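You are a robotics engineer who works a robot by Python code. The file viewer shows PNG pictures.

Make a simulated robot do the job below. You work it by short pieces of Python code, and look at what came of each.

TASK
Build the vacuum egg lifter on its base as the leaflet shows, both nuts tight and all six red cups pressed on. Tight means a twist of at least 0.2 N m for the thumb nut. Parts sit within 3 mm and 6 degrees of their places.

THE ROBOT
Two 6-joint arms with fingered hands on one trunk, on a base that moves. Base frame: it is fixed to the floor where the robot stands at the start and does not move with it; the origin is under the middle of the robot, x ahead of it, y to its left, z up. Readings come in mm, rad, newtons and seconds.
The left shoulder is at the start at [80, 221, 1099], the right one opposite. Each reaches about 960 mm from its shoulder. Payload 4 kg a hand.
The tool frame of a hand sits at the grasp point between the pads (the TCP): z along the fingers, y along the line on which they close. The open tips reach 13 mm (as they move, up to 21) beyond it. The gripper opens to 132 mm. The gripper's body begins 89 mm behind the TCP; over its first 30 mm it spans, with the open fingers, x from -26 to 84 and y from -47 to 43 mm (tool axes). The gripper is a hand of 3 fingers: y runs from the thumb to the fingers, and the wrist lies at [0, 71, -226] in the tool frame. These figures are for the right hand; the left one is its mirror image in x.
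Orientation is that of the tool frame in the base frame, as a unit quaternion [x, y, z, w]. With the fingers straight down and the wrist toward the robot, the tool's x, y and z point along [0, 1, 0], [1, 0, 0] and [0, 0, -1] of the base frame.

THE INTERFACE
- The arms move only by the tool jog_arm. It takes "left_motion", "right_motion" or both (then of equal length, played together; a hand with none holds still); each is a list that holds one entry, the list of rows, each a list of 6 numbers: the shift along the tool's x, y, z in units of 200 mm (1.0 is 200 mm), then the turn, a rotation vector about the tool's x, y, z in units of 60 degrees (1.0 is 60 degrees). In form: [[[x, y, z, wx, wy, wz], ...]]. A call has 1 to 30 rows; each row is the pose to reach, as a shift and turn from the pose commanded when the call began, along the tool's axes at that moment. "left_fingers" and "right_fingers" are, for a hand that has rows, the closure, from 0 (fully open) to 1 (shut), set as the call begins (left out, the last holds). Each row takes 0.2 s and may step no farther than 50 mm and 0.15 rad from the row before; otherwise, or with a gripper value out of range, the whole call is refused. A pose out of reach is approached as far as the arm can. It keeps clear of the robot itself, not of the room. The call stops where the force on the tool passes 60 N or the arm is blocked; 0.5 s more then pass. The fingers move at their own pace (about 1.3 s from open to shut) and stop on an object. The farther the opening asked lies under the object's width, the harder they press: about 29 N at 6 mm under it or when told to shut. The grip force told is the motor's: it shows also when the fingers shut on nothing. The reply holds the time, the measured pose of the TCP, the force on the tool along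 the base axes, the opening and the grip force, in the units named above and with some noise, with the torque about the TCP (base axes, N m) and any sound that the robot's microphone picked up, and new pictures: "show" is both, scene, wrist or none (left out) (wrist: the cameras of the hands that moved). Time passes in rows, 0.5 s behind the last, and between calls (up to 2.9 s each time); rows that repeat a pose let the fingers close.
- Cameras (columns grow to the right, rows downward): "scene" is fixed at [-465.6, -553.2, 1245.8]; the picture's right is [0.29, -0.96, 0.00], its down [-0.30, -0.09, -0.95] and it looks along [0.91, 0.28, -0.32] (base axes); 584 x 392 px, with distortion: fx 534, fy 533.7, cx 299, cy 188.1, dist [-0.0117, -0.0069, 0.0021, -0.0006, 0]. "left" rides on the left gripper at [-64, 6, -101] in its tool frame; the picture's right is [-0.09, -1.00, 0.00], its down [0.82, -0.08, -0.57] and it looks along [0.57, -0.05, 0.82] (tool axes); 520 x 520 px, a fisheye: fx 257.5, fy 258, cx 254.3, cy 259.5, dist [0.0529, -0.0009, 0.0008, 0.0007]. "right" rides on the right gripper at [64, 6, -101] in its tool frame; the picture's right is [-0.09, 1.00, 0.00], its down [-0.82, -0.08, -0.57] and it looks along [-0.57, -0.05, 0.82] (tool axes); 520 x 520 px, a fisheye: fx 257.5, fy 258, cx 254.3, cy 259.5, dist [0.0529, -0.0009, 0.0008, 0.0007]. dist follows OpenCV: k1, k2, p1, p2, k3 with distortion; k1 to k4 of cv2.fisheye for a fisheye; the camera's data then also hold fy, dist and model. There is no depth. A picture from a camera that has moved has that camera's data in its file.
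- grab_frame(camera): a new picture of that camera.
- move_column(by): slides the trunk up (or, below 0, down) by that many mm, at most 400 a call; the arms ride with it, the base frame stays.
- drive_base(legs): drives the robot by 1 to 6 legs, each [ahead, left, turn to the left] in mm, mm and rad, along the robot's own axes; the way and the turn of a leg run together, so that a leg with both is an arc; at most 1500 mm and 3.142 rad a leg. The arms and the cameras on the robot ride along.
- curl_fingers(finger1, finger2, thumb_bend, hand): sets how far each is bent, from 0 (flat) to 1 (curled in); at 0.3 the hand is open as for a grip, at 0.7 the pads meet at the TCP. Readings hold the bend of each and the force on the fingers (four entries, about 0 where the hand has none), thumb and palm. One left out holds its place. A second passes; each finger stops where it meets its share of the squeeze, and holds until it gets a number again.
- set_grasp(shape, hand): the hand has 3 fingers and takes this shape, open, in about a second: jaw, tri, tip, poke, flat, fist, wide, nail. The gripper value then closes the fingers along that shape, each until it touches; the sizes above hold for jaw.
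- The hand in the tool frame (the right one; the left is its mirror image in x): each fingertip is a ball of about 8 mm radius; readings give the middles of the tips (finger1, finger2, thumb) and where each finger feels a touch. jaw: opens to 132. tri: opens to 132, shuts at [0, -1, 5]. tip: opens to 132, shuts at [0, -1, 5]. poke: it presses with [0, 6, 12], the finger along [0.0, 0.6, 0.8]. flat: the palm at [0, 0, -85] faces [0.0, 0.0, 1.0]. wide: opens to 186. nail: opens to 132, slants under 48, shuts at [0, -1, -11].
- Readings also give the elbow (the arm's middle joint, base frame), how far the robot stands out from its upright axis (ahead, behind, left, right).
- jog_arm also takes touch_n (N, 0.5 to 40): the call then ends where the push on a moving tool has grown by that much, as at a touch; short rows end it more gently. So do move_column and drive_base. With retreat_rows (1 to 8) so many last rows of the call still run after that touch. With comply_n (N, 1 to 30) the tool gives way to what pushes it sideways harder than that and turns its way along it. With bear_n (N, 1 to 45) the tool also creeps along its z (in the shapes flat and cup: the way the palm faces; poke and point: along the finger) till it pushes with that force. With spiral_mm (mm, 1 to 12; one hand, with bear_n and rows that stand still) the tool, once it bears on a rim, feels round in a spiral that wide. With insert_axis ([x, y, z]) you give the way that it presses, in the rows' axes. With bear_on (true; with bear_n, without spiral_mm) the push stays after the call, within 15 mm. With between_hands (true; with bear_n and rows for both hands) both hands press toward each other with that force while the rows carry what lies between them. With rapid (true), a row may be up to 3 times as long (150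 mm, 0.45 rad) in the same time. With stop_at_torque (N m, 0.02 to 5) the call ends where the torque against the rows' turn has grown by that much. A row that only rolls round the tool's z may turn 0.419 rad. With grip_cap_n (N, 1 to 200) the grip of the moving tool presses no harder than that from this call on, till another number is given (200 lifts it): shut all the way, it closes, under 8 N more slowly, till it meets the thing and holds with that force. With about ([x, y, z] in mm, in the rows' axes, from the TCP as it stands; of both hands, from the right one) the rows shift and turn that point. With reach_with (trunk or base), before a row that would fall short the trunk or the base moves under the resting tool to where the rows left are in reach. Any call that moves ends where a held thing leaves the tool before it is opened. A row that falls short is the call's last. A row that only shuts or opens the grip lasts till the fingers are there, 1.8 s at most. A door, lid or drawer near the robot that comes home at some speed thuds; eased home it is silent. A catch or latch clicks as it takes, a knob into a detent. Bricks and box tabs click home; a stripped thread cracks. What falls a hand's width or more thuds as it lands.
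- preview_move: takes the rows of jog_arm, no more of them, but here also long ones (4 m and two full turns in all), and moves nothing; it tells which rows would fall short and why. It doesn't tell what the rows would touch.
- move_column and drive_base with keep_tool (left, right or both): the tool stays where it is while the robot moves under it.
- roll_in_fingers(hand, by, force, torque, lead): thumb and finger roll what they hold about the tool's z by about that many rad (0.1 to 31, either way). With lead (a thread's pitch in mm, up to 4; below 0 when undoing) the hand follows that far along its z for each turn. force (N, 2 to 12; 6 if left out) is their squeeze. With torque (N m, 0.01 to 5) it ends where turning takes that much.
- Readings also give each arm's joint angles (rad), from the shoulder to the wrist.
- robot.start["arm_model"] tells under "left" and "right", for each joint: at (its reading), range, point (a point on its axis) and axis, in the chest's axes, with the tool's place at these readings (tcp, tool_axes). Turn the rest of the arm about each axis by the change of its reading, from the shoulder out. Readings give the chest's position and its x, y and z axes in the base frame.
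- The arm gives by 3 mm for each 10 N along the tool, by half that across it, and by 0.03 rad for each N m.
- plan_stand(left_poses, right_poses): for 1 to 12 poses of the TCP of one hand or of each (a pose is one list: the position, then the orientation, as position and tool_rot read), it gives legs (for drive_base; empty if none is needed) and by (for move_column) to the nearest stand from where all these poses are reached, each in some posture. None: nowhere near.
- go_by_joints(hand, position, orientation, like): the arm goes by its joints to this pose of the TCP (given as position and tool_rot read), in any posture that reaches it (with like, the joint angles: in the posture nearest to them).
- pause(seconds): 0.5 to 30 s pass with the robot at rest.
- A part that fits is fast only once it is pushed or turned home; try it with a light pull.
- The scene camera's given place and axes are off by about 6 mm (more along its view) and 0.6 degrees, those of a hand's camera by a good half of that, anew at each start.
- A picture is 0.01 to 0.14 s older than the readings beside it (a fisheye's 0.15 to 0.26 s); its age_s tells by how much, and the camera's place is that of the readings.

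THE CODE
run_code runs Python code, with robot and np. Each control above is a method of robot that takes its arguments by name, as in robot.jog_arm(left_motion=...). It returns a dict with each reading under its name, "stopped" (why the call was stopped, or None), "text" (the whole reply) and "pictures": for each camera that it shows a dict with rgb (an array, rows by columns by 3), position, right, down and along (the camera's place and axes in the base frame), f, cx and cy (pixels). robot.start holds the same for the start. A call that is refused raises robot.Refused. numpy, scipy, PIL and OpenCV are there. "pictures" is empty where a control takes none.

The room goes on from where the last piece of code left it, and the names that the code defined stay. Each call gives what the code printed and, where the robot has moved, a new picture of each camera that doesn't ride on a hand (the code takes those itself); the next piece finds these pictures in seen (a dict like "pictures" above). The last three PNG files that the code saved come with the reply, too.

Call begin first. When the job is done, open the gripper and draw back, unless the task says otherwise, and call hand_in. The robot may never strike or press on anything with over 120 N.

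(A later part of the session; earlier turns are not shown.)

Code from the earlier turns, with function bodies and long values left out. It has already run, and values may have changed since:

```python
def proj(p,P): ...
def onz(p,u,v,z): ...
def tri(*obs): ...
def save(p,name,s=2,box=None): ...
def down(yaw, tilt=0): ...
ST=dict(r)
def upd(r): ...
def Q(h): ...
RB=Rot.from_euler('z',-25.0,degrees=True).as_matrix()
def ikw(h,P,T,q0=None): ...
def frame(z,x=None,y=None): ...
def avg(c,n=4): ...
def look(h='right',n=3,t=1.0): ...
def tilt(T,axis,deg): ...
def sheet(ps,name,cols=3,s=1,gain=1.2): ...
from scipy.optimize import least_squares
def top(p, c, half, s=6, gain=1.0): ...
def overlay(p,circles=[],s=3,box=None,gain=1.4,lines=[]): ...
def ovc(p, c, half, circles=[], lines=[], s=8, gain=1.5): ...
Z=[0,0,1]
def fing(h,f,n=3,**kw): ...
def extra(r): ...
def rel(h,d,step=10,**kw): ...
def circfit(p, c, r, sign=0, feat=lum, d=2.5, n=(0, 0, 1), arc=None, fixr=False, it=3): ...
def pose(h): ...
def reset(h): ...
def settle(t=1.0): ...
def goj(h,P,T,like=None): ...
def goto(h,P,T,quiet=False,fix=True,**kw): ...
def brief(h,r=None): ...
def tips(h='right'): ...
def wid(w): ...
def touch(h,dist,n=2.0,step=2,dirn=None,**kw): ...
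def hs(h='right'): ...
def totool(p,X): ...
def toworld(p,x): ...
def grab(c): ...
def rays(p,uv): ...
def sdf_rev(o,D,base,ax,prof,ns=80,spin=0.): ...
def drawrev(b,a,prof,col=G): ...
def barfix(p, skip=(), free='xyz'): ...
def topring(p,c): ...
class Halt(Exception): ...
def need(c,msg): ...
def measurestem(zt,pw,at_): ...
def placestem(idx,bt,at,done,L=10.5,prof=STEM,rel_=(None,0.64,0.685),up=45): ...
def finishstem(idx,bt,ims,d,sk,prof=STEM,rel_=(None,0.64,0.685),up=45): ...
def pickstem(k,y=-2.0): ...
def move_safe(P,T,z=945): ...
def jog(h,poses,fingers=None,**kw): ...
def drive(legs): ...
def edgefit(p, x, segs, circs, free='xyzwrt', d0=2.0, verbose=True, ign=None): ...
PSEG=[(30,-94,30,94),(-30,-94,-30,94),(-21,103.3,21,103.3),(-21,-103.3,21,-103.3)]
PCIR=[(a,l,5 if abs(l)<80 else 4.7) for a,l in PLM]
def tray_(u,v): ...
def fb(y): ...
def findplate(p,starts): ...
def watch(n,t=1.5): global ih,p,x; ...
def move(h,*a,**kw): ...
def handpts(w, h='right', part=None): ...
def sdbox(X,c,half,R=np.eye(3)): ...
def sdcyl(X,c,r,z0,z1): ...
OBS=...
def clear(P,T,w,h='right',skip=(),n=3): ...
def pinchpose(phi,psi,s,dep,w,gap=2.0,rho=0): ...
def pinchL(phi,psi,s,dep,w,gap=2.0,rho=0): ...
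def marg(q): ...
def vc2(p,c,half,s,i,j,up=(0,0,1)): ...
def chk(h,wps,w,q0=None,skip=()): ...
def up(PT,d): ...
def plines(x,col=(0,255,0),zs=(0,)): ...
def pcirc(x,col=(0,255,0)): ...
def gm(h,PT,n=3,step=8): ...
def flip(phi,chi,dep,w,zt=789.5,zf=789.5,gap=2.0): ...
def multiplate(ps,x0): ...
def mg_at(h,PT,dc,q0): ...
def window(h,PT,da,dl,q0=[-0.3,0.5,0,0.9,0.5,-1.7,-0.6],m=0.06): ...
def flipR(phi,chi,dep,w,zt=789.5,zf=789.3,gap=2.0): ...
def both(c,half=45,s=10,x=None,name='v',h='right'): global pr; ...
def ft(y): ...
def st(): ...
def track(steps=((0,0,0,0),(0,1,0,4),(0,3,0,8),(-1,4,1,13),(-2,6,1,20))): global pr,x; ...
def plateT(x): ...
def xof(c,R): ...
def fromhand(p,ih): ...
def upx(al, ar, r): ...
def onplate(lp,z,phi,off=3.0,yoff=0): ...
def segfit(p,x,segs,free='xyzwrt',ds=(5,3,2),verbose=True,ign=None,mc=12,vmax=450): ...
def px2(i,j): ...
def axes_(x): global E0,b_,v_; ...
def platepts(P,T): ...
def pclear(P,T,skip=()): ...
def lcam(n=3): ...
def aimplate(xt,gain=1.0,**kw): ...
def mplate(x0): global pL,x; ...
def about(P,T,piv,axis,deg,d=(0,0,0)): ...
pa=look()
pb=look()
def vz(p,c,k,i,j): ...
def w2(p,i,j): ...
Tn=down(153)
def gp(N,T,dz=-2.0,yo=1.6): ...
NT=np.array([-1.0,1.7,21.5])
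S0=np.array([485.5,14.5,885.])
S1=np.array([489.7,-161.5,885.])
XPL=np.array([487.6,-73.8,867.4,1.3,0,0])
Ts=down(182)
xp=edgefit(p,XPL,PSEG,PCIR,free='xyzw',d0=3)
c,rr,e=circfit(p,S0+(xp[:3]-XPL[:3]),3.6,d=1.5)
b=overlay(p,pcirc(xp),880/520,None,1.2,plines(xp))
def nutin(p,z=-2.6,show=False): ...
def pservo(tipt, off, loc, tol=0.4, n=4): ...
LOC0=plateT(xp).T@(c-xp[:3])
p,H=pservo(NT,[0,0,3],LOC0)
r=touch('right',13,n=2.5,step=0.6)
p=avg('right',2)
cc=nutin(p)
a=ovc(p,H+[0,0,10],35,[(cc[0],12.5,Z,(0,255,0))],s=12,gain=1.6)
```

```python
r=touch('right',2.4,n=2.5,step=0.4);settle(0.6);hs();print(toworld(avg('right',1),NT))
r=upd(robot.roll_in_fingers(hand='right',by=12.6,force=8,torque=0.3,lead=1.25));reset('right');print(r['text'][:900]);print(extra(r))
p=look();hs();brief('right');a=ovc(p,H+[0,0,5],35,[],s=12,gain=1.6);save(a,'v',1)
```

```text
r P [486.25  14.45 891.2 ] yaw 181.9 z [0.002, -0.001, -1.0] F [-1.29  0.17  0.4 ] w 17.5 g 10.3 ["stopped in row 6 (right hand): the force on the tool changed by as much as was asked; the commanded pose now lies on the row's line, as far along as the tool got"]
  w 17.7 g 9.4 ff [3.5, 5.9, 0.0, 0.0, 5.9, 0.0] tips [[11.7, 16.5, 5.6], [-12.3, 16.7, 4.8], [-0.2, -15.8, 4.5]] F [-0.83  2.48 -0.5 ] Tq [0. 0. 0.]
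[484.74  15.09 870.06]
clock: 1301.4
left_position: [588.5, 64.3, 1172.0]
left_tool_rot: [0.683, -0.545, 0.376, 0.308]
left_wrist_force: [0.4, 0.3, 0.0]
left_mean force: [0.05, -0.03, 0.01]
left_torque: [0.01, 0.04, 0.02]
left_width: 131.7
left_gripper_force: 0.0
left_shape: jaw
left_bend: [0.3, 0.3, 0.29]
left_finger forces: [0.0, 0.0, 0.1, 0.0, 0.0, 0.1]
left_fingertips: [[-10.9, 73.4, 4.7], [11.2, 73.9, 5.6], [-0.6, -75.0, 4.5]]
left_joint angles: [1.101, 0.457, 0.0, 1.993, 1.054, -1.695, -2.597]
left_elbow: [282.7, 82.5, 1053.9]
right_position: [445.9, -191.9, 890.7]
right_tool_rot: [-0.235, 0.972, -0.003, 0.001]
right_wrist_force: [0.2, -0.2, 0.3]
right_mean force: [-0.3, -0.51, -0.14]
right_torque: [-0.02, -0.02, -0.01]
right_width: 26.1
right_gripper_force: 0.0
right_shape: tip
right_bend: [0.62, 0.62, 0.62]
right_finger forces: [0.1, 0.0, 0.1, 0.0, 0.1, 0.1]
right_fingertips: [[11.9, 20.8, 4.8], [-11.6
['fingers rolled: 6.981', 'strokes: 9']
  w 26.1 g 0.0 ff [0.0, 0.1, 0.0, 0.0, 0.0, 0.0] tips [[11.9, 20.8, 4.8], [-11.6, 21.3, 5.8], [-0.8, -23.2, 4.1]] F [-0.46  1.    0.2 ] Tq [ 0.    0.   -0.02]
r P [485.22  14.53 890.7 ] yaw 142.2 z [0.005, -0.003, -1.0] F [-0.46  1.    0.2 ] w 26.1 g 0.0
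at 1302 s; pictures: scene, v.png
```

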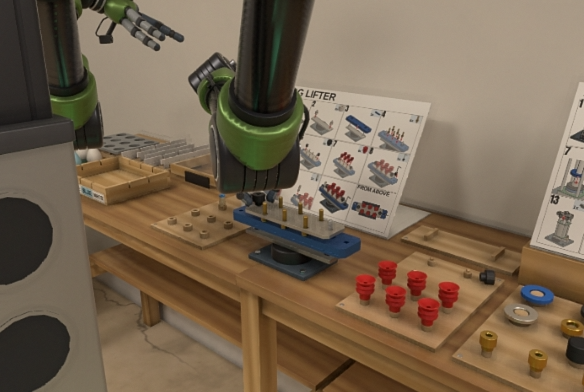

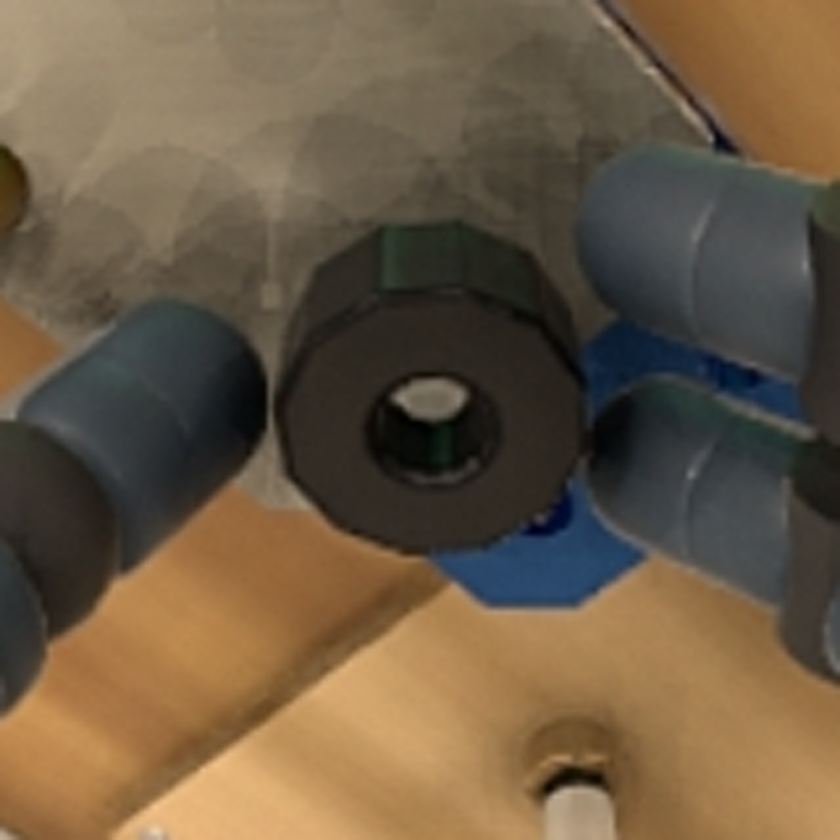

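```python
t=r['text'];print(t[t.find('right_fingertips'):]);print({k:v for k,v in r.items() if not k.startswith('left') and k not in('text','pictures')})
```

```text
right_fingertips: [[11.9, 20.8, 4.8], [-11.6, 21.3, 5.8], [-0.8, -23.2, 4.1]]
right_joint angles: [-1.016, 0.541, 0.0, 1.267, -0.724, -1.813, -1.649]
right_elbow: [122.8, -315.1, 1072.8]
trunk travel left (down, up): [-626.0, 214.0]
robot x, y, heading: [-45.0, -205.1, -0.441]
stands out: [534.0, 290.0, 681.0, 317.0]
chest position: [-39.9, -203.4, 1373.6]
chest axes: [[0.9038, -0.428, -0.0019], [0.428, 0.9038, -0.0023], [0.0027, 0.0013, 1.0]]
stops so far: 1
fingers rolled: 6.981
strokes: 9
{'stopped': None, 'clock': 1301.4, 'right_position': [445.9, -191.9, 890.7], 'right_tool_rot': [-0.235, 0.972, -0.003, 0.001], 'right_wrist_force': [0.2, -0.2, 0.3], 'right_mean force': [-0.3, -0.51, -0.14], 'right_torque': [-0.02, -0.02, -0.01], 'right_width': 26.1, 'right_gripper_force': 0.0, 'right_shape': 'tip', 'right_bend': [0.62, 0.62, 0.62], 'right_finger forces': [0.1, 0.0, 0.1, 0.0, 0.1, 0.1], 'right_fingertips': [[11.9, 20.8, 4.8], [-11.6, 21.3, 5.8], [-0.8, -23.2, 4.1]], 'right_joint angles': [-1.016, 0.541, 0.0, 1.267, -0.724, -1.813, -1.649], 'right_elbow': [122.8, -315.1, 1072.8], 'trunk travel left (down, up)': [-626.0, 214.0], 'robot x, y, heading': [-45.0, -205.1, -0.441], 'stands out': [534.0, 290.0, 681.0, 317.0], 'chest position': [-39.9, -203.4, 1373.6], 'chest axes': [[0.9038, -0.428, -0.0019], [0.428, 0.9038, -0.0023], [0.0027, 0.0013, 1.0]], 'stops so far': 1, 'fingers rolled': 6.981, 'strokes': 9}
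at 1302 s; pictures: none, as the robot has not moved
```

```python
def nutz(p,loc,z0=892):
    xp=edgefit(p,XPL,PSEG,PCIR,free='xyzw',d0=3,verbose=False);H=xp[:3]+plateT(xp)@loc
    c,rr,e=circfit(p,[H[0],H[1],z0],12.5,sign=0,arc=(0,45),d=2.5,fixr=True);o=p['position'];d=c-o
    t=((H-o)[:2]@d[:2])/(d[:2]@d[:2]);X=o+d*t;print('  nut top',X,'over plate %.1f'%(X[2]-xp[2]),'off %.1f'%np.linalg.norm((X-H)[:2]),'plate',xp[:4]);return X,H
X,H=nutz(p,LOC0);print(totool(p,X))
def roll(by,force=8,torque=0.3,lead=1.25):
    r=upd(robot.roll_in_fingers(hand='right',by=by,force=force,torque=torque,lead=lead));reset('right');print(r['stopped'],extra(r),r.get('heard'));brief('right');return r
P,T=pose('right');fing('right',wid(34),n=2);move('right',H+[0,0,6]-down(195)@[-0.5,1.6,0],down(195),quiet=True);settle(0.5);brief('right')
r=roll(12.6);p=look();X,H=nutz(p,LOC0);a=ovc(p,H+[0,0,5],35,[(X,12.5,Z,(0,255,0))],s=12,gain=1.6);save(a,'v',1)
```

```text
nut top [485.14  14.47 894.07] over plate 24.9 off 0.3 plate [487.38 -73.92 869.12   1.42]
[ 0.07 -0.38 -3.8 ]
r P [485.54  12.91 890.1 ] yaw 195.0 z [0.0, 0.0, -1.0] F [ 0.21 -0.45 -0.3 ] w 32.9 g 0.1 
None ['fingers rolled: 5.934', 'strokes: 9'] None
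r P [485.34  13.81 887.2 ] yaw 144.2 z [-0.009, 0.005, -1.0] F [0.07 1.03 0.1 ] w 22.6 g 0.1 
  nut top [486.05  14.11 889.89] over plate 22.8 off 0.4 plate [487.98 -74.23 867.08   1.28]
at 1371 s; pictures: scene, v.png
```

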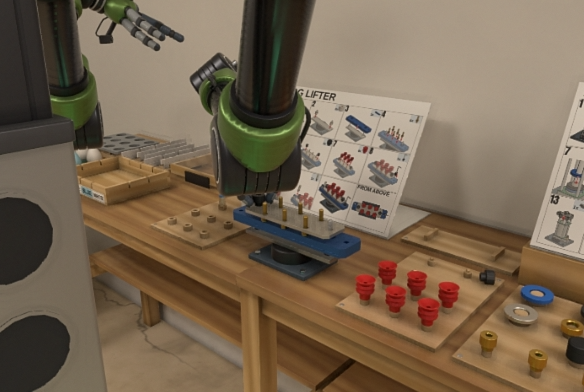

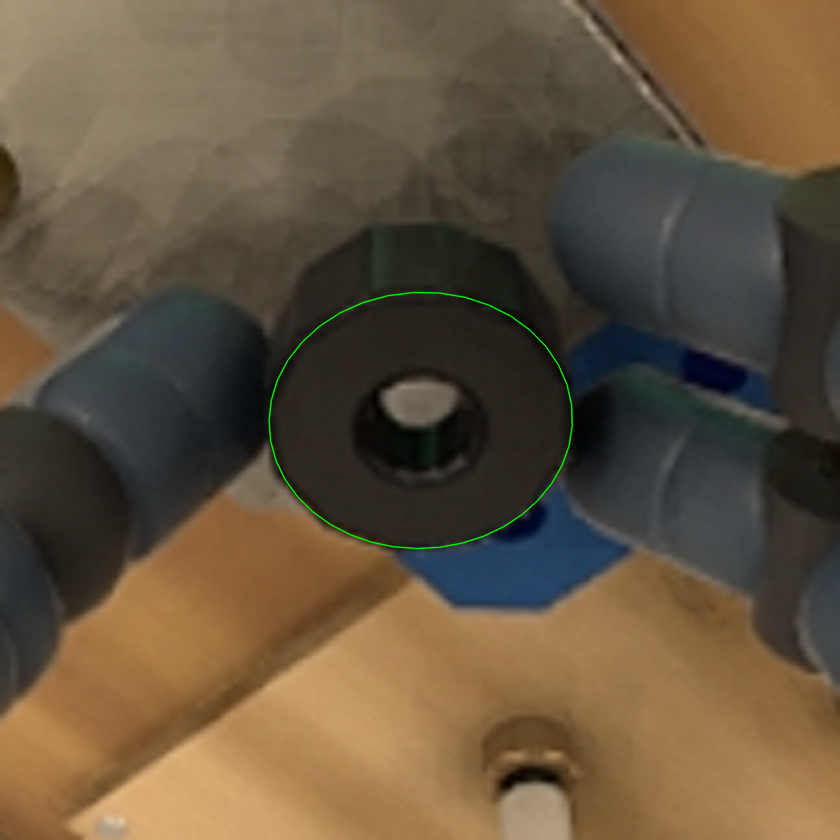

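```python
def tqz(): return (RB.T@np.array(ST['right_torque']))[2]
def wgrip(H,yaw,zt,cap=26):
    T=down(yaw);fing('right',wid(33),n=2);P=np.array([H[0],H[1],zt])-T@[-0.3,1.6,0]
    move('right',P,T,quiet=True);p=look(t=0.6,n=2);X,H2=nutz(p,LOCN,zt+2.5);d=totool(p,X)
    if abs(d[0]+0.3)>0.6 or abs(d[1]-1.6)>0.8 or abs(d[2]+2.6)>1.5: rel('right',T@(d-[-0.3,1.6,-2.6])*0.9,quiet=True);settle(0.5)
    fing('right',1.0,n=4,grip_cap_n=7);fing('right',1.0,n=3,grip_cap_n=cap);hs();return p
def wturn(deg,tq=0.3,step=2.0,lead=1.25):
    P,T=pose('right');c=P+T@[-0.3,1.6,0];n=int(np.ceil(abs(deg)/step));ps=[]
    for i in range(n):
        d=deg*(i+1)/n;Rr=tilt(np.eye(3),[0,0,1],-d);ps.append((c+Rr@(P-c)-[0,0,lead*d/360],Rr@T))
    r=jog('right',ps,stop_at_torque=tq);brief('right',r);print('   tq',tqz(),r.get('heard'));return r
LOCN=LOC0
p0=wgrip(H,200,888);p0=avg('right',2)
r=wturn(56,0.3);p1=avg('right',2);hs()
sheet([top(q,toworld(q,[-0.3,1.6,-2.6]),24,16,2.0) for q in (p0,p1)],'v',2,1,1)
```

```text
nut top [485.67  14.88 891.05] over plate 23.6 off 0.4 plate [488.03 -73.58 867.41   1.16]
  w 15.7 g 26.0 ff [13.3, 12.6, 0.0, 0.1, 26.2, 0.0] tips [[11.8, 16.2, 5.3], [-12.0, 15.1, 4.9], [0.2, -14.8, 2.8]] F [ 1.78  1.38 -2.1 ] Tq [ 0.    0.02 -0.05]
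r P [486.6   12.52 888.  ] yaw 144.3 z [0.004, -0.002, -1.0] F [-1.73 -2.68 -0.1 ] w 14.9 g 26.6 []
   tq 0.04 None
  w 14.9 g 26.6 ff [15.2, 11.7, 0.1, 0.1, 24.1, 0.0] tips [[11.8, 16.2, 5.3], [-12.0, 15.1, 4.9], [0.8, -15.1, 4.6]] F [-1.73 -2.68 -0.1 ] Tq [0.02 0.01 0.04]
at 1385 s; pictures: scene, v.png
```

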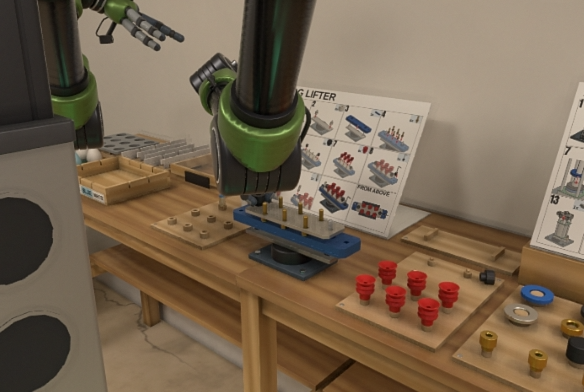

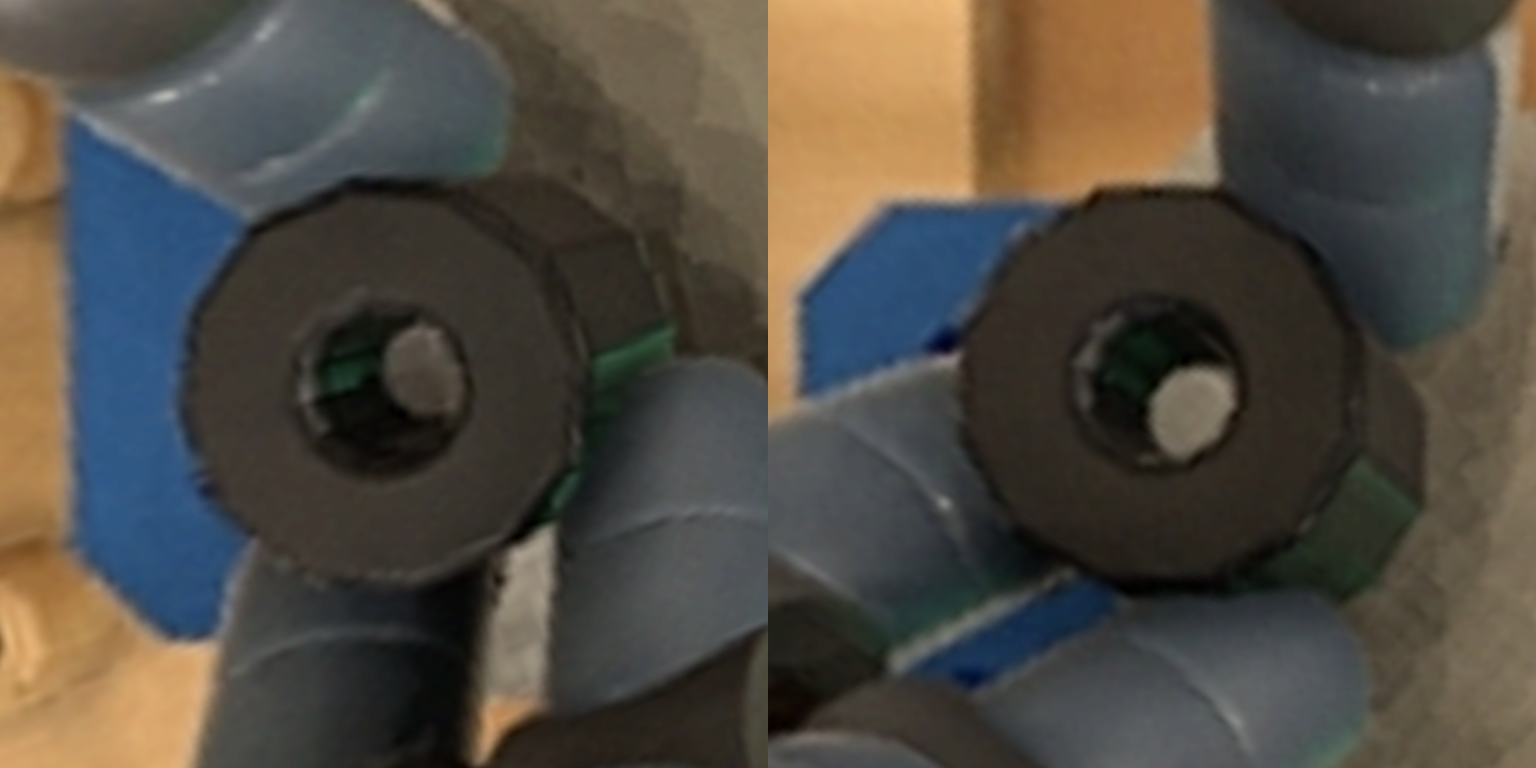

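```python
def strokes(H,zt,n,y0=202,deg=60,tq=0.3,cap=26):
    for k in range(n):
        wgrip(H,y0,zt,cap);r=wturn(deg,tq,step=2.5)
        if r['stopped']: return r
    return r
r=strokes(H,888,5);hs()
```

```text
nut top [485.7   14.94 890.52] over plate 23.3 off 0.3 plate [487.98 -73.52 867.19   1.15]
  w 17.6 g 19.7 ff [8.6, 8.3, 0.0, 0.0, 16.8, 0.0] tips [[12.4, 15.8, 5.4], [-12.3, 14.6, 4.3], [-0.2, -16.9, 2.5]] F [ 2.42  1.68 -0.1 ] Tq [0.02 0.01 0.  ]
r P [486.03  13.03 887.7 ] yaw 142.2 z [-0.006, 0.001, -1.0] F [ 1.55 -0.49 -0.3 ] w 17.2 g 18.7 []
   tq 0.03 None
  nut top [484.94  14.58 889.4 ] over plate 22.8 off 0.5 plate [487.66 -73.81 866.62   1.34]
  w 18.6 g 25.9 ff [12.6, 11.5, 0.0, 0.1, 22.1, 0.0] tips [[12.2, 16.1, 5.2], [-11.6, 16.7, 4.6], [0.6, -17.4, 3.0]] F [-0.94 -0.11  0.1 ] Tq [-0.02  0.07  0.04]
r P [487.1   12.86 887.2 ] yaw 142.2 z [-0.004, 0.002, -1.0] F [ 0.83 -0.83 -0.7 ] w 18.5 g 26.2 []
   tq 0.02 None
  nut top [485.44  14.33 889.54] over plate 22.5 off 0.4 plate [487.87 -74.09 867.02   1.17]
  w 17.3 g 18.5 ff [9.2, 7.7, 0.0, 0.1, 16.6, 0.1] tips [[11.9, 17.6, 5.5], [-12.6, 16.1, 3.7], [0.0, -15.6, 2.2]] F [ 0.33  0.48 -0.8 ] Tq [-0.06  0.02  0.03]
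r P [487.39  11.78 887.4 ] yaw 142.2 z [-0.002, 0.003, -1.0] F [ 0.93 -3.65 -0.7 ] w 16.4 g 25.8 []
   tq -0.01 None
  nut top [484.76  14.72 890.33] over plate 22.5 off 0.4 plate [487.23 -73.7  867.79   1.21]
  w 18.6 g 25.8 ff [12.5, 11.5, 0.1, 0.0, 22.4, 0.1] tips [[11.5, 14.4, 4.7], [-12.0, 16.3, 5.3], [-0.2, -15.1, 3.1]] F [ 0.13 -0.27 -0.5 ] Tq [-0.08  0.05  0.  ]
r P [486.88  13.09 887.  ] yaw 142.1 z [-0.003, 0.0, -1.0] F [-0.99 -6.64  0.1 ] w 18.0 g 26.4 []
   tq 0.03 None
  nut top [485.07  14.84 890.77] over plate 22.4 off 0.5 plate [487.65 -73.56 868.39   1.24]
  w 17.5 g 25.8 ff [11.2, 12.8, 0.1, 0.1, 25.0, 0.0] tips [[12.6, 15.7, 5.1], [-11.5, 17.3, 4.9], [-0.1, -16.6, 3.1]] F [1.61 0.09 0.6 ] Tq [ 0.01  0.03 -0.04]
r P [486.31  11.72 886.4 ] yaw 142.2 z [0.003, -0.0, -1.0] F [-1.69 -3.   -0.2 ] w 17.6 g 26.5 []
   tq 0.04 None
  w 17.6 g 26.5 ff [14.4, 13.7, 0.1, 0.1, 24.4, 0.1] tips [[11.4, 14.8, 3.6], [-11.5, 17.3, 4.9], [-0.1, -16.6, 3.1]] F [-1.69 -3.   -0.2 ] Tq [0.01 0.08 0.04]
at 1453 s; pictures: scene
```

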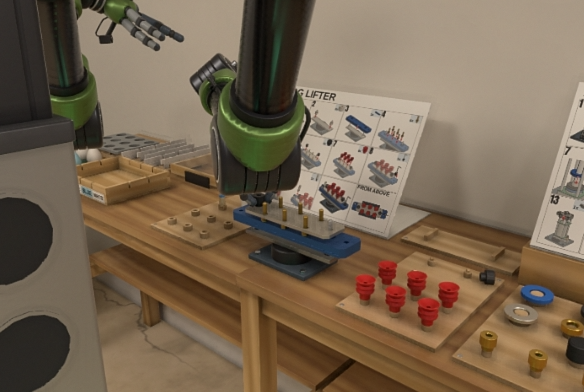

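```python
r=strokes(H,887,5);hs()
```

```text
nut top [485.67  14.46 889.38] over plate 22.0 off 0.3 plate [488.1  -74.   867.35   1.25]
  w 19.0 g 26.2 ff [10.8, 13.2, 0.0, 0.0, 21.8, 0.1] tips [[11.3, 16.6, 4.9], [-11.1, 15.0, 4.4], [-0.5, -15.0, 2.5]] F [-0.82  2.71 -0.1 ] Tq [-0.05  0.1  -0.02]
r P [487.49  14.15 886.4 ] yaw 142.2 z [0.004, -0.002, -1.0] F [ 0.37 -2.92 -0.4 ] w 18.3 g 26.1 []
   tq 0.03 None
  nut top [485.1   15.47 889.69] over plate 21.9 off 0.4 plate [487.46 -72.96 867.78   1.15]
  w 18.0 g 26.4 ff [13.0, 11.7, 0.1, 0.1, 22.9, 0.1] tips [[11.7, 15.1, 4.7], [-12.6, 15.6, 5.1], [0.0, -14.9, 3.7]] F [-1.35 -0.41  0.  ] Tq [-0.02  0.08 -0.06]
r P [486.65  12.65 885.7 ] yaw 142.0 z [-0.004, -0.001, -1.0] F [ 0.17 -3.67 -0.2 ] w 17.5 g 25.8 []
   tq 0.05 None
  nut top [484.76  15.17 889.26] over plate 21.9 off 0.6 plate [487.32 -73.19 867.39   1.16]
  w 18.9 g 18.3 ff [7.7, 8.8, 0.1, 0.0, 14.6, 0.0] tips [[11.8, 15.4, 5.6], [-12.3, 18.1, 5.5], [0.4, -16.2, 3.0]] F [-0.24 -0.66  0.6 ] Tq [-0.01  0.02 -0.02]
r P [486.82  12.29 885.6 ] yaw 142.2 z [0.001, -0.002, -1.0] F [-1.25 -3.23 -0.1 ] w 18.1 g 26.2 []
   tq 0.03 None
  nut top [485.89  15.32 888.35] over plate 21.3 off 0.3 plate [488.2  -73.15 867.01   1.17]
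  w 17.4 g 26.5 ff [12.2, 11.5, 0.1, 0.0, 22.9, 0.1] tips [[11.8, 17.1, 4.8], [-11.6, 15.9, 3.7], [-0.4, -15.2, 3.7]] F [1.12 0.19 0.8 ] Tq [-0.02  0.06  0.04]
r P [486.22  13.33 886.1 ] yaw 142.3 z [0.005, -0.006, -1.0] F [ 1.33 -5.45  0.3 ] w 16.6 g 26.3 []
   tq 0.06 None
  nut top [485.05  14.88 889.72] over plate 21.6 off 0.5 plate [487.7  -73.51 868.16   1.26]
  w 17.0 g 25.9 ff [12.0, 12.3, 0.0, 0.0, 22.5, 0.1] tips [[12.4, 16.0, 4.5], [-12.2, 14.7, 5.2], [0.2, -14.6, 3.5]] F [ 0.43 -0.46 -0.6 ] Tq [-0.02  0.04  0.  ]
r P [486.37  13.96 885.9 ] yaw 142.2 z [-0.003, -0.002, -1.0] F [-3.61 -4.55  0.5 ] w 17.2 g 26.1 []
   tq 0.07 None
  w 17.2 g 26.1 ff [16.7, 11.8, 0.0, 0.0, 23.7, 0.1] tips [[12.4, 16.0, 4.5], [-12.2, 14.7, 5.2], [0.2, -14.6, 3.5]] F [-3.61 -4.55  0.5 ] Tq [0.02 0.04 0.07]
at 1523 s; pictures: scene
```

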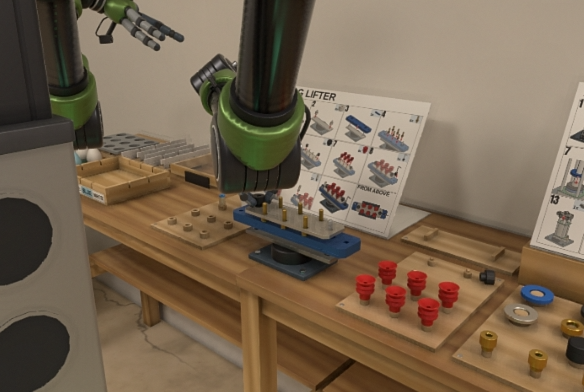

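```python
r=strokes(H,886,5);hs()
```

```text
nut top [484.83  15.14 888.37] over plate 21.3 off 0.3 plate [487.26 -73.3  867.08   1.21]
  w 16.8 g 26.0 ff [12.4, 13.8, 0.0, 0.1, 25.5, 0.1] tips [[12.1, 16.2, 4.4], [-11.7, 16.7, 4.7], [0.3, -14.9, 3.3]] F [1.27 0.82 0.6 ] Tq [-0.    0.08 -0.1 ]
r P [486.75  12.92 885.3 ] yaw 142.7 z [0.0, 0.0, -1.0] F [ 0.87 -4.23  0.3 ] w 16.7 g 26.1 []
   tq 0.2 None
  nut top [484.98  15.04 888.65] over plate 21.4 off 0.1 plate [486.94 -73.48 867.28   1.03]
  w 17.2 g 25.3 ff [11.6, 12.8, 0.0, 0.0, 24.0, 0.0] tips [[12.1, 15.4, 4.5], [-12.3, 17.1, 5.9], [0.5, -16.1, 2.8]] F [ 1.46 -2.41 -0.1 ] Tq [-0.07  0.02 -0.07]
r P [484.99  12.65 884.4 ] yaw 152.4 z [-0.003, -0.006, -1.0] F [ 0.16 -4.12 -0.2 ] w 17.2 g 26.4 ['stopped in row 22 (right hand): the torque grew by the amount asked; the commanded pose is now the measured one']
   tq 0.18 None
  w 17.2 g 26.4 ff [19.3, 12.5, 0.0, 0.0, 24.3, 0.0] tips [[12.4, 14.0, 4.8], [-12.0, 15.7, 5.2], [0.0, -15.2, 2.7]] F [ 0.16 -4.12 -0.2 ] Tq [0.01 0.02 0.18]
at 1553 s; pictures: scene
```

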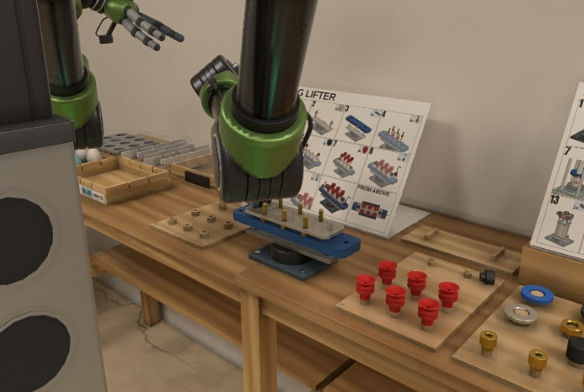

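```python
def tqm(n=4):
    v=[]
    for i in range(n): upd(robot.pause(seconds=0.5));v.append(tqz())
    return float(np.mean(v))
def facet(p):
    # phase of the 12-gon in the bench frame, from the far rim
    c,rr,e=circfit(p,toworld(p,[-0.3,1.6,-2.6]),12.5,sign=0,arc=(0,45),d=2.0,fixr=True);return top(p,c,16,16,2.2)
def fine(H,zt,goal=0.33,y0=200,cap=29):
    wgrip(H,y0,zt,cap);print('start',tqm(2));ims=[facet(avg('right',2))]
    for k in range(8):
        r=wturn(7.5,0.45,step=1.5);t=tqm(3);print('   mean tq %.3f'%t,ST['right_finger forces'])
        if k%2: ims.append(facet(avg('right',2)))
        if t>goal or r['stopped']: break
    ims.append(facet(avg('right',2)));sheet(ims,'v',3,1,1);return t
t=fine(H,885.5)
```

```text
nut top [486.06  15.23 888.9 ] over plate 21.2 off 0.1 plate [487.75 -73.38 867.65   1.02]
  w 17.5 g 21.1 ff [9.0, 9.4, 0.1, 0.1, 19.7, 0.1] tips [[12.1, 15.7, 4.3], [-11.7, 16.1, 4.4], [0.3, -15.5, 2.1]] F [ 1.47 -0.09  0.2 ] Tq [ 0.01  0.04 -0.06]
start -0.015
r P [488.05  14.85 885.6 ] yaw 192.5 z [0.004, -0.002, -1.0] F [-0.22 -1.43  0.8 ] w 17.5 g 28.4 []
   tq 0.28 None
   mean tq 0.287 [18.8, 12.2, 0.0, 0.0, 26.8, 0.1]
r P [488.91  15.14 884.4 ] yaw 185.4 z [-0.001, -0.002, -1.0] F [ 2.8  -2.22 -0.6 ] w 17.5 g 29.2 []
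   tq 0.31 None
   mean tq 0.333 [20.4, 11.1, 0.1, 0.0, 29.8, 0.1]
at 1568 s; pictures: scene, v.png
```

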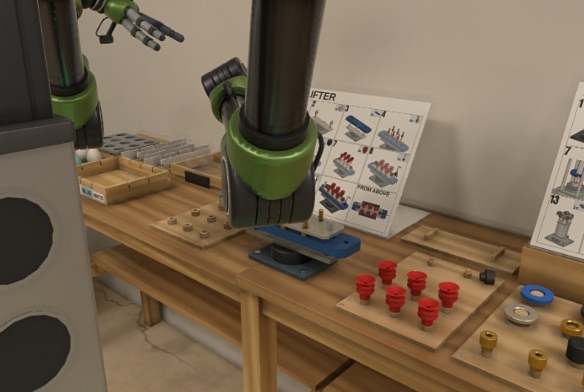

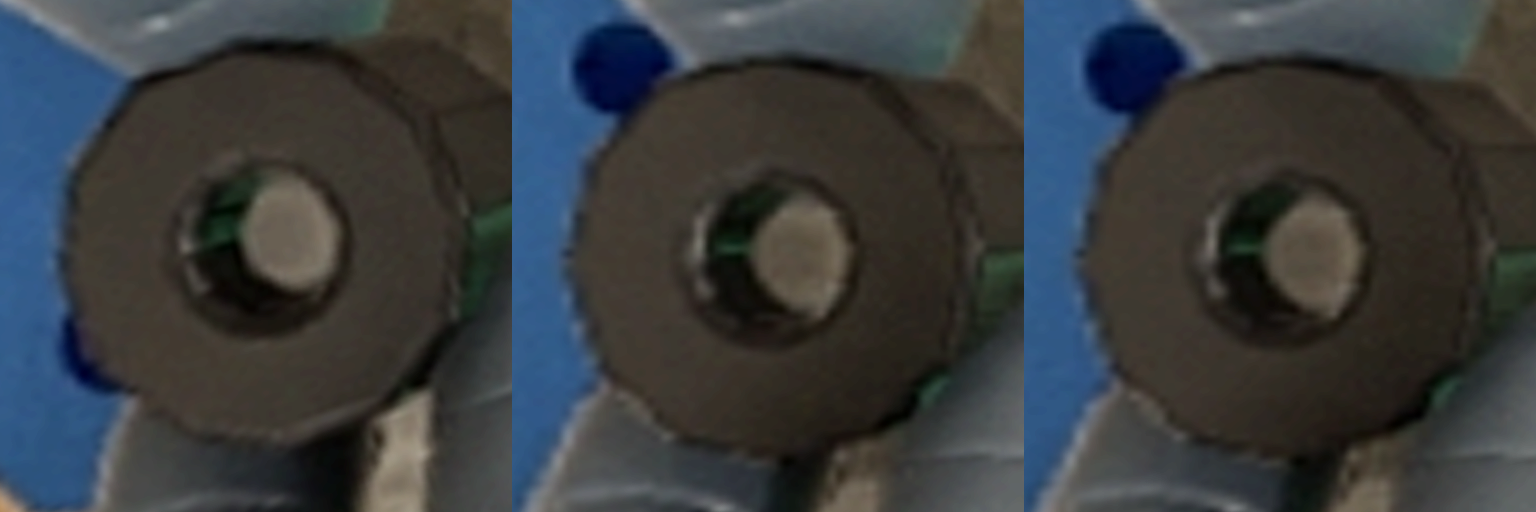

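```python
fing('right',wid(40),n=3);rel('right',[0,0,70],step=15)
OBS['nutL']=lambda X:sdcyl(X,S0,13,867,890);OBS.pop('nut1')
for nm,a_,b_2 in (('boxcorner_bottom',(213,100),(1135,305)),('boxcorner_top',(118,57),(1045,362)),('ring',None,None)):
    if a_: print(nm,tri(w2(pa,*a_),w2(pb,*b_2)))
print(onz(*w2(pb,1123,125),800),onz(*w2(pb,1140,258),786))
Tp=down(229);Pp=np.array([637.5,-394.2,798.5])-Tp@[-6,0,4.7]
print(Pp,[np.round(q,2).tolist() for q in ikw('right',Pp,Tp)],[np.round(q,2).tolist() for q in ikw('right',Pp+[0,0,200],Tp)])
def horiz(hd,dt):
    # tool orientation with tool vector dt pointing down and z as near as can be to heading hd
    dt=np.array(dt,float)/np.linalg.norm(dt);A=frame(dt,x=[0,0,1]);B=frame([0,0,-1],x=[np.cos(np.radians(hd)),np.sin(np.radians(hd)),0]);return B@A.T
dt=[-np.cos(np.radians(16)),-np.sin(np.radians(16)),0]
for hd in (20,30,45):
    T=horiz(hd,dt);P=S1+[0,0,7]-T@[-6,0,4.7];print(hd,[np.round(q,2).tolist() for q in ikw('right',P,T)],clear(P,T,25,skip=('stud1',),n=4))
```

```text
r P [490.06  14.8  955.  ] yaw 184.6 z [0.005, -0.003, -1.0] F [1.13 0.42 0.4 ] w 39.5 g 0.1 []
boxcorner_bottom (array([ 686.02, -422.75,  787.17]), [0.1, 0.1])
boxcorner_top (array([ 673.12, -421.02,  866.43]), [0.5, 0.5])
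[ 630.77 -474.76  800.  ] [ 669.01 -435.55  786.  ]
[ 642.03 -398.14  803.2 ] [[0.06, 0.25, 0.0, 1.46, -2.58, 1.28, -0.96], [0.06, 0.25, 0.0, 1.46, 0.56, -1.28, 2.18]] [[0.06, 0.4, 0.0, 1.84, -2.6, 1.75, -0.68], [0.06, 0.4, 0.0, 1.84, 0.55, -1.75, 2.46]]
20 [[-0.62, -0.42, 0.0, 1.81, 1.55, -0.41, -0.27], [-0.62, -0.42, 0.0, 1.81, -1.59, 0.41, 2.87]] [(0.7, 't', 'stem5'), (11.6, 't', 'plate'), (16.6, 'f2', 'plate'), (18.2, 't', 'stem2')]
30 [[-0.43, -0.4, 0.0, 1.8, 1.5, -0.77, -0.29], [-0.43, -0.4, 0.0, 1.8, -1.64, 0.77, 2.86]] [(5.5, 't', 'stem5'), (12.5, 't', 'plate'), (16.4, 'f2', 'plate'), (22.5, 't', 'stem2')]
45 [[-0.21, -0.31, 0.0, 1.73, 1.43, -1.24, -0.31], [-0.21, -0.31, 0.0, 1.73, -1.71, 1.24, 2.83]] [(10.6, 't', 'stem5'), (13.1, 't', 'plate'), (16.2, 'f2', 'plate'), (27.0, 't', 'bar')]
at 1572 s; pictures: scene
```

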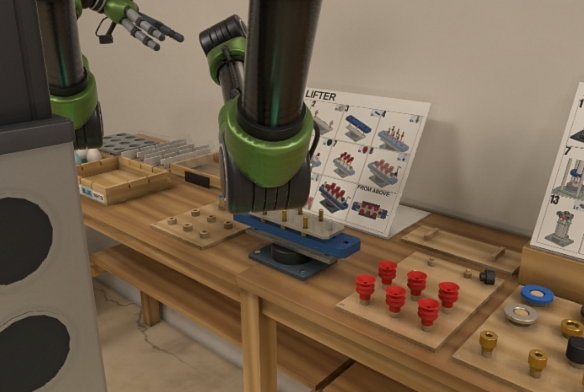

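```python
OBS['box']=lambda X:sdbox(X,[765,-621,822],[90,200,45])
move('right',[480,-250,1050],down(175))
r=goj('right',[520,-380,1050],down(213),like=[0.1,0.3,0,2.1,0.4,-1.8,2.6]);brief('right',r);print(Q('right'))
move('right',[560,-370,930],down(213));pa=look()
move('right',[600,-350,890],down(200));pb=look()
sheet([pa,pb],'v',2,1.8,1.3)
```

```text
r P [ 479.44 -249.67 1049.  ] yaw 175.2 z [-0.003, -0.008, -1.0] F [0.2  0.76 0.5 ] w 39.5 g 0.1 []
r P [ 520.66 -379.96 1050.4 ] yaw 213.2 z [-0.002, -0.001, -1.0] F [-1.2   0.44  0.3 ] w 39.5 g 0.1 []
[-0.02  0.2   0.    2.35  0.38 -1.91  2.82]
r P [ 559.57 -370.42  929.1 ] yaw 212.9 z [-0.001, 0.004, -1.0] F [ 0.25 -0.77  0.6 ] w 39.5 g 0.1 []
r P [ 601.08 -351.29  888.8 ] yaw 199.9 z [0.0, -0.004, -1.0] F [-0.42 -0.53  0.1 ] w 39.5 g 0.0 []
at 1587 s; pictures: scene, v.png
```

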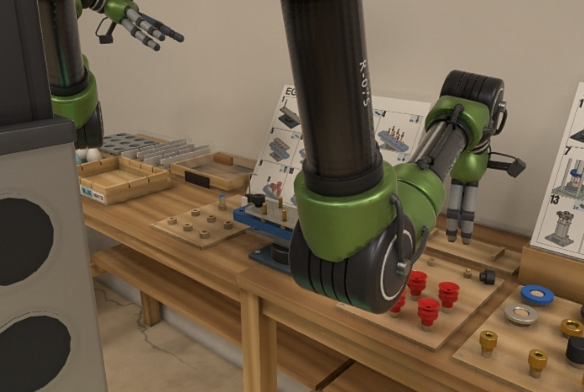

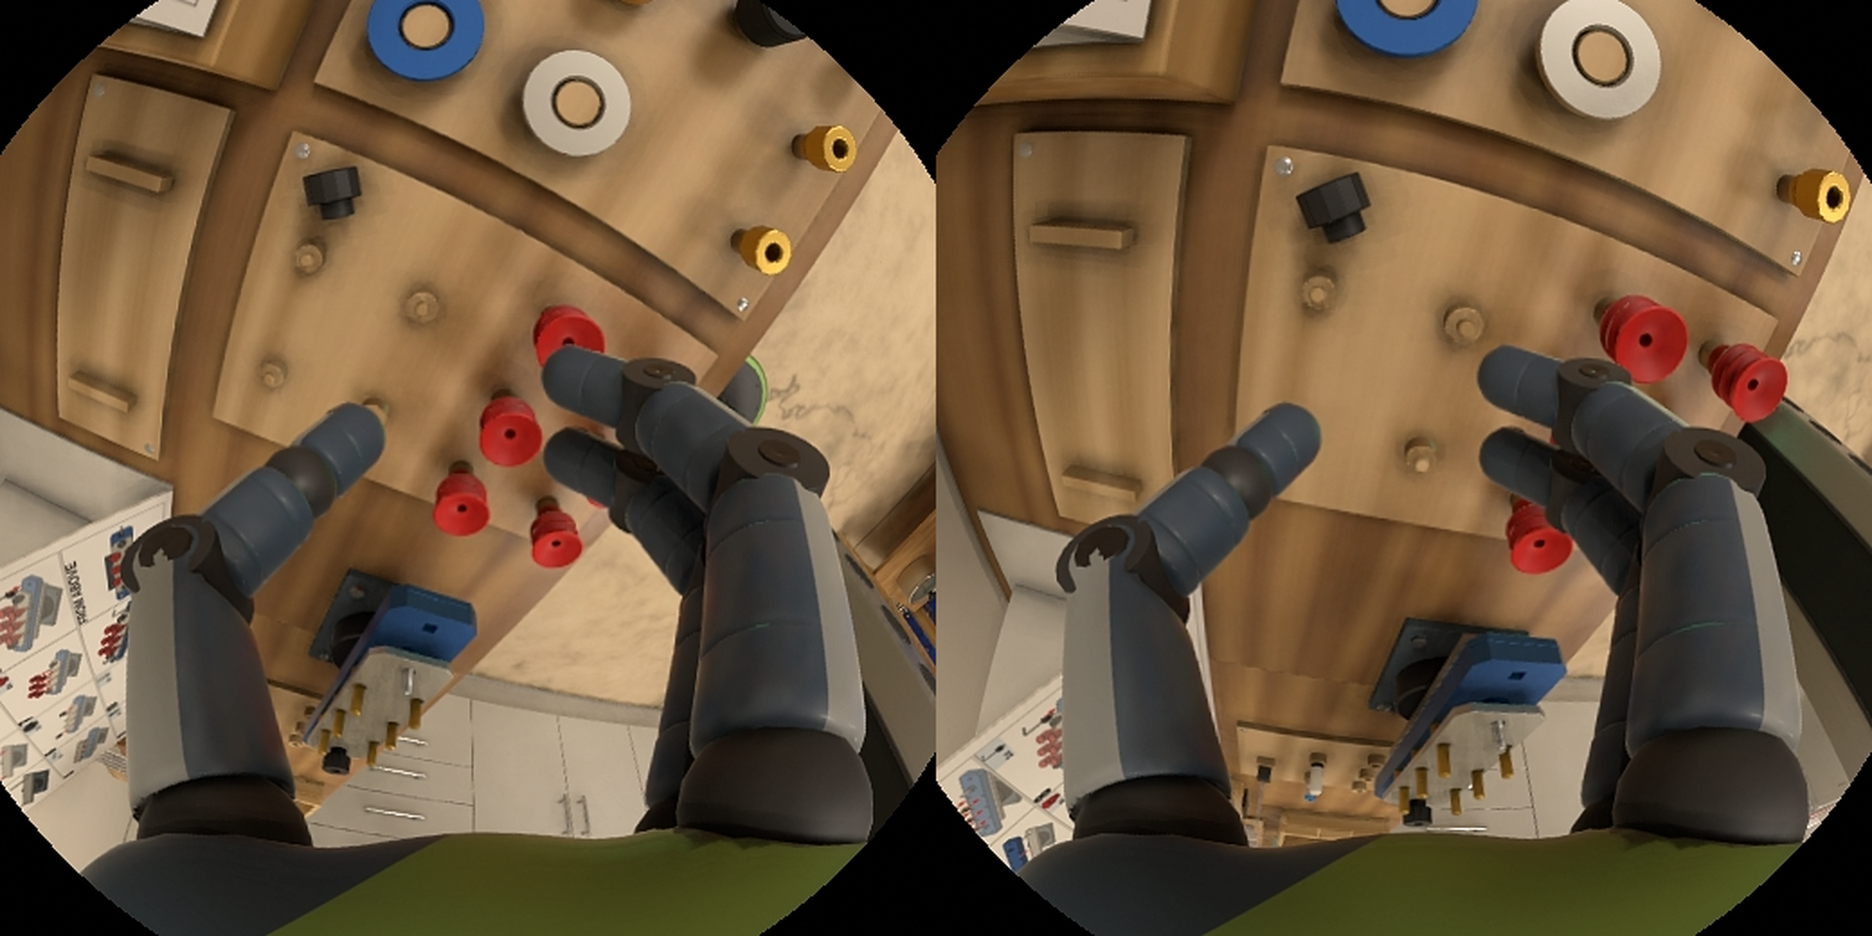

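```python
psn=grab('scene')
print(tri(w2(pa,207,33),w2(pb,1145,38)),tri(w2(pa,207,33),w2(pb,1145,38),(psn,532,247)),tri(w2(pa,228,72),w2(pb,1167,85)))
def darkmask(c):
    c=c.astype(float);return np.clip((95-c[...,0])/40+0.5,0,1)
sheet([top(p,[636,-391,798.5],24,16,1.5) for p in (pa,pb)],'t',2,1,1)
```

```text
(array([ 696.01, -435.02,  846.49]), [0.0, 0.0]) (array([ 687.36, -434.52,  863.73]), [1.7, 3.1, 4.5]) (array([ 699.47, -424.39,  816.15]), [1.8, 1.8])
at 1587 s; pictures: t.png
```

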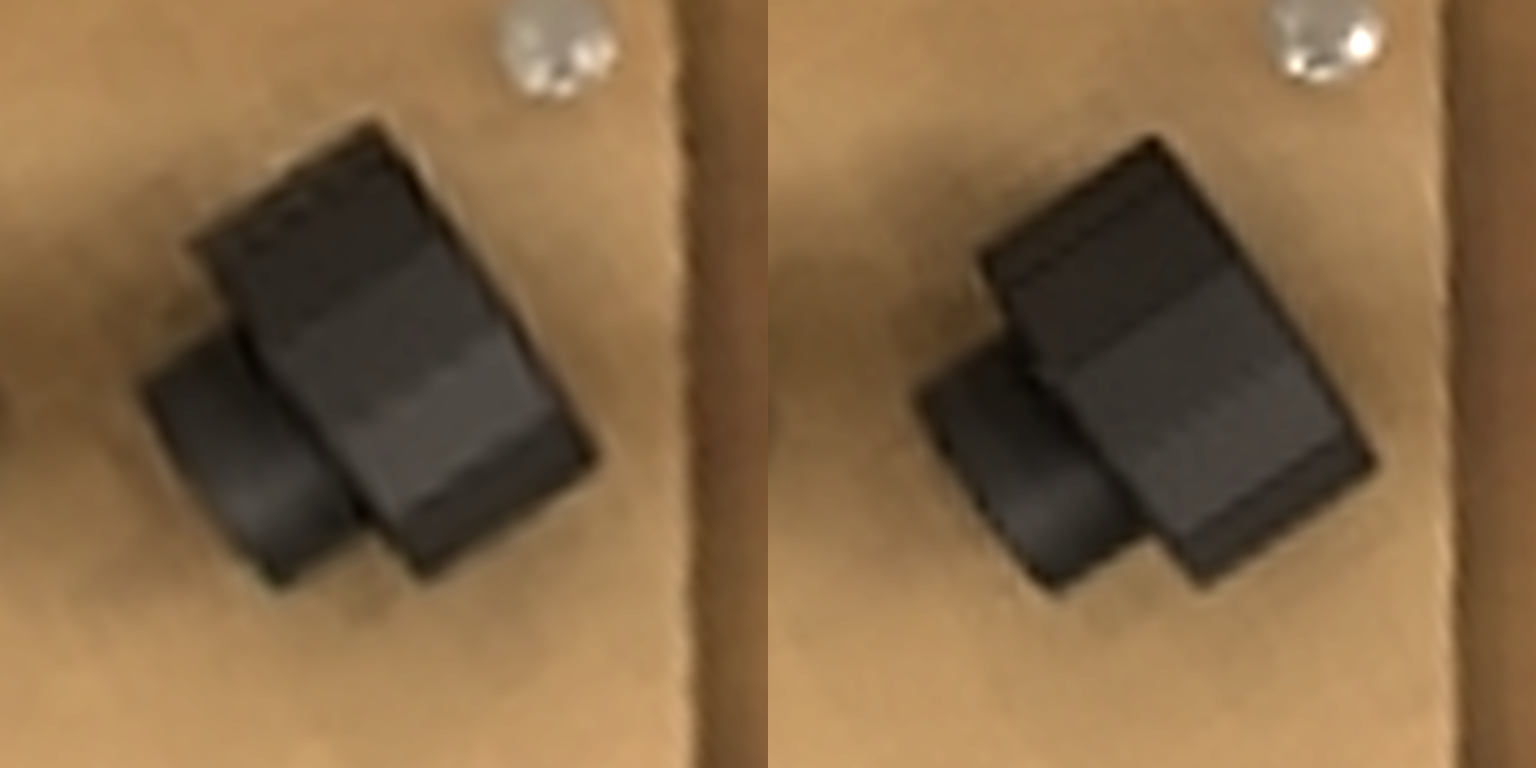

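```python
OBS['leaf2']=lambda X:np.maximum((690+0.536*(X[:,2]-855)-X[:,0])*0.881,X[:,1]+432)
N2=np.array([637.5,-392.6,798.5]);Tp=down(226);PIN=np.array([-6,-0.3,4.7])
Pp=N2+[0,0,0.7]-Tp@PIN;print(clear(Pp,Tp,40,skip=('nut2',),n=5))
r=upd(robot.set_grasp(shape='jaw',hand='right'));fing('right',wid(40),n=3,grip_cap_n=8)
move('right',Pp+[-10,0,75],Tp);gm('right',(Pp+[0,0,28],Tp),n=3,step=6);p=look()
NP=[(-14.8,-6.7,7.75,0.3),(-6.7,6.7,12.55,0.4)]
def nutax(hd,el=0): return np.array([np.cos(np.radians(hd))*np.cos(np.radians(el)),np.sin(np.radians(hd))*np.cos(np.radians(el)),np.sin(np.radians(el))])
ax2=nutax(304)
def silnut(p,c,ax,free='xyzuv',mask=darkmask,ign=None,margin=3.5):
    c=np.array(c,float);ax=np.array(ax,float);o=p['position'];u,v=proj(p,c)[0];R=70
    U,V=np.meshgrid(np.arange(max(0,int(u)-R),min(520,int(u)+R)),np.arange(max(0,int(v)-R),min(520,int(v)+R)));uv=np.c_[U.ravel(),V.ravel()];D=rays(p,uv)
    d=sdf_rev(o,D,c,ax,NP,40);k=abs(d)<margin
    if ign is not None: k&=~ign[uv[:,1],uv[:,0]]
    D=D[k];m=mask(p['rgb'][uv[k,1],uv[k,0]]);e1=np.cross(ax,[0,0,1.]) if abs(ax[2])<0.9 else np.array([1.,0,0]);e1/=np.linalg.norm(e1);e2=np.cross(e1,ax)
    idx=['xyzuv'.index(f) for f in free];x=np.zeros(5)
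    def par(y):
        z=x.copy();z[idx]=y;a=ax+(z[3]*e1+z[4]*e2)/15;return c+z[:3],a/np.linalg.norm(a)
    for sg in (0.8,0.25):
        f=lambda y:np.r_[1/(1+np.exp(np.clip(sdf_rev(o,D,*par(y),NP,70)/sg,-30,30)))-m,y*0.05]
        s=least_squares(f,x[idx],diff_step=None,jac=lambda y:np.array([(f(y+0.05*e)-f(y))/0.05 for e in np.eye(len(y))]).T,loss='soft_l1',f_scale=0.4,max_nfev=12);x[idx]=s.x
    return (*par(s.x),round(float(np.sqrt((s.fun**2).mean())),2))
c,a,e=silnut(p,N2,ax2,'xyu');print(c,a,np.degrees(np.arctan2(a[1],a[0]))%360,e)
save(ovc(p,c,40,drawrev(c,a,NP)+[(t,8.3,None,(255,255,0)) for t in tips()],s=11,gain=1.5),'v',1)
```

```text
[(1.9, 't', 'rtray'), (2.2, 'f2', 'rtray'), (9.9, 'f1', 'table'), (9.9, 'f2', 'table'), (9.9, 't', 'table')]
r P [ 630.15 -397.31  880.4 ] yaw 226.0 z [0.002, -0.002, -1.0] F [-0.24 -0.66  1.2 ] w 39.8 g 0.0 []
r P [ 639.71 -397.93  833.1 ] yaw 225.9 z [0.003, -0.005, -1.0] F [-0.08  0.18  0.2 ] w 39.8 g 0.0 
[ 639.56 -393.38  798.5 ] [ 0.6 -0.8  0. ] 306.9558308992114 0.53
at 1596 s; pictures: scene, v.png
```

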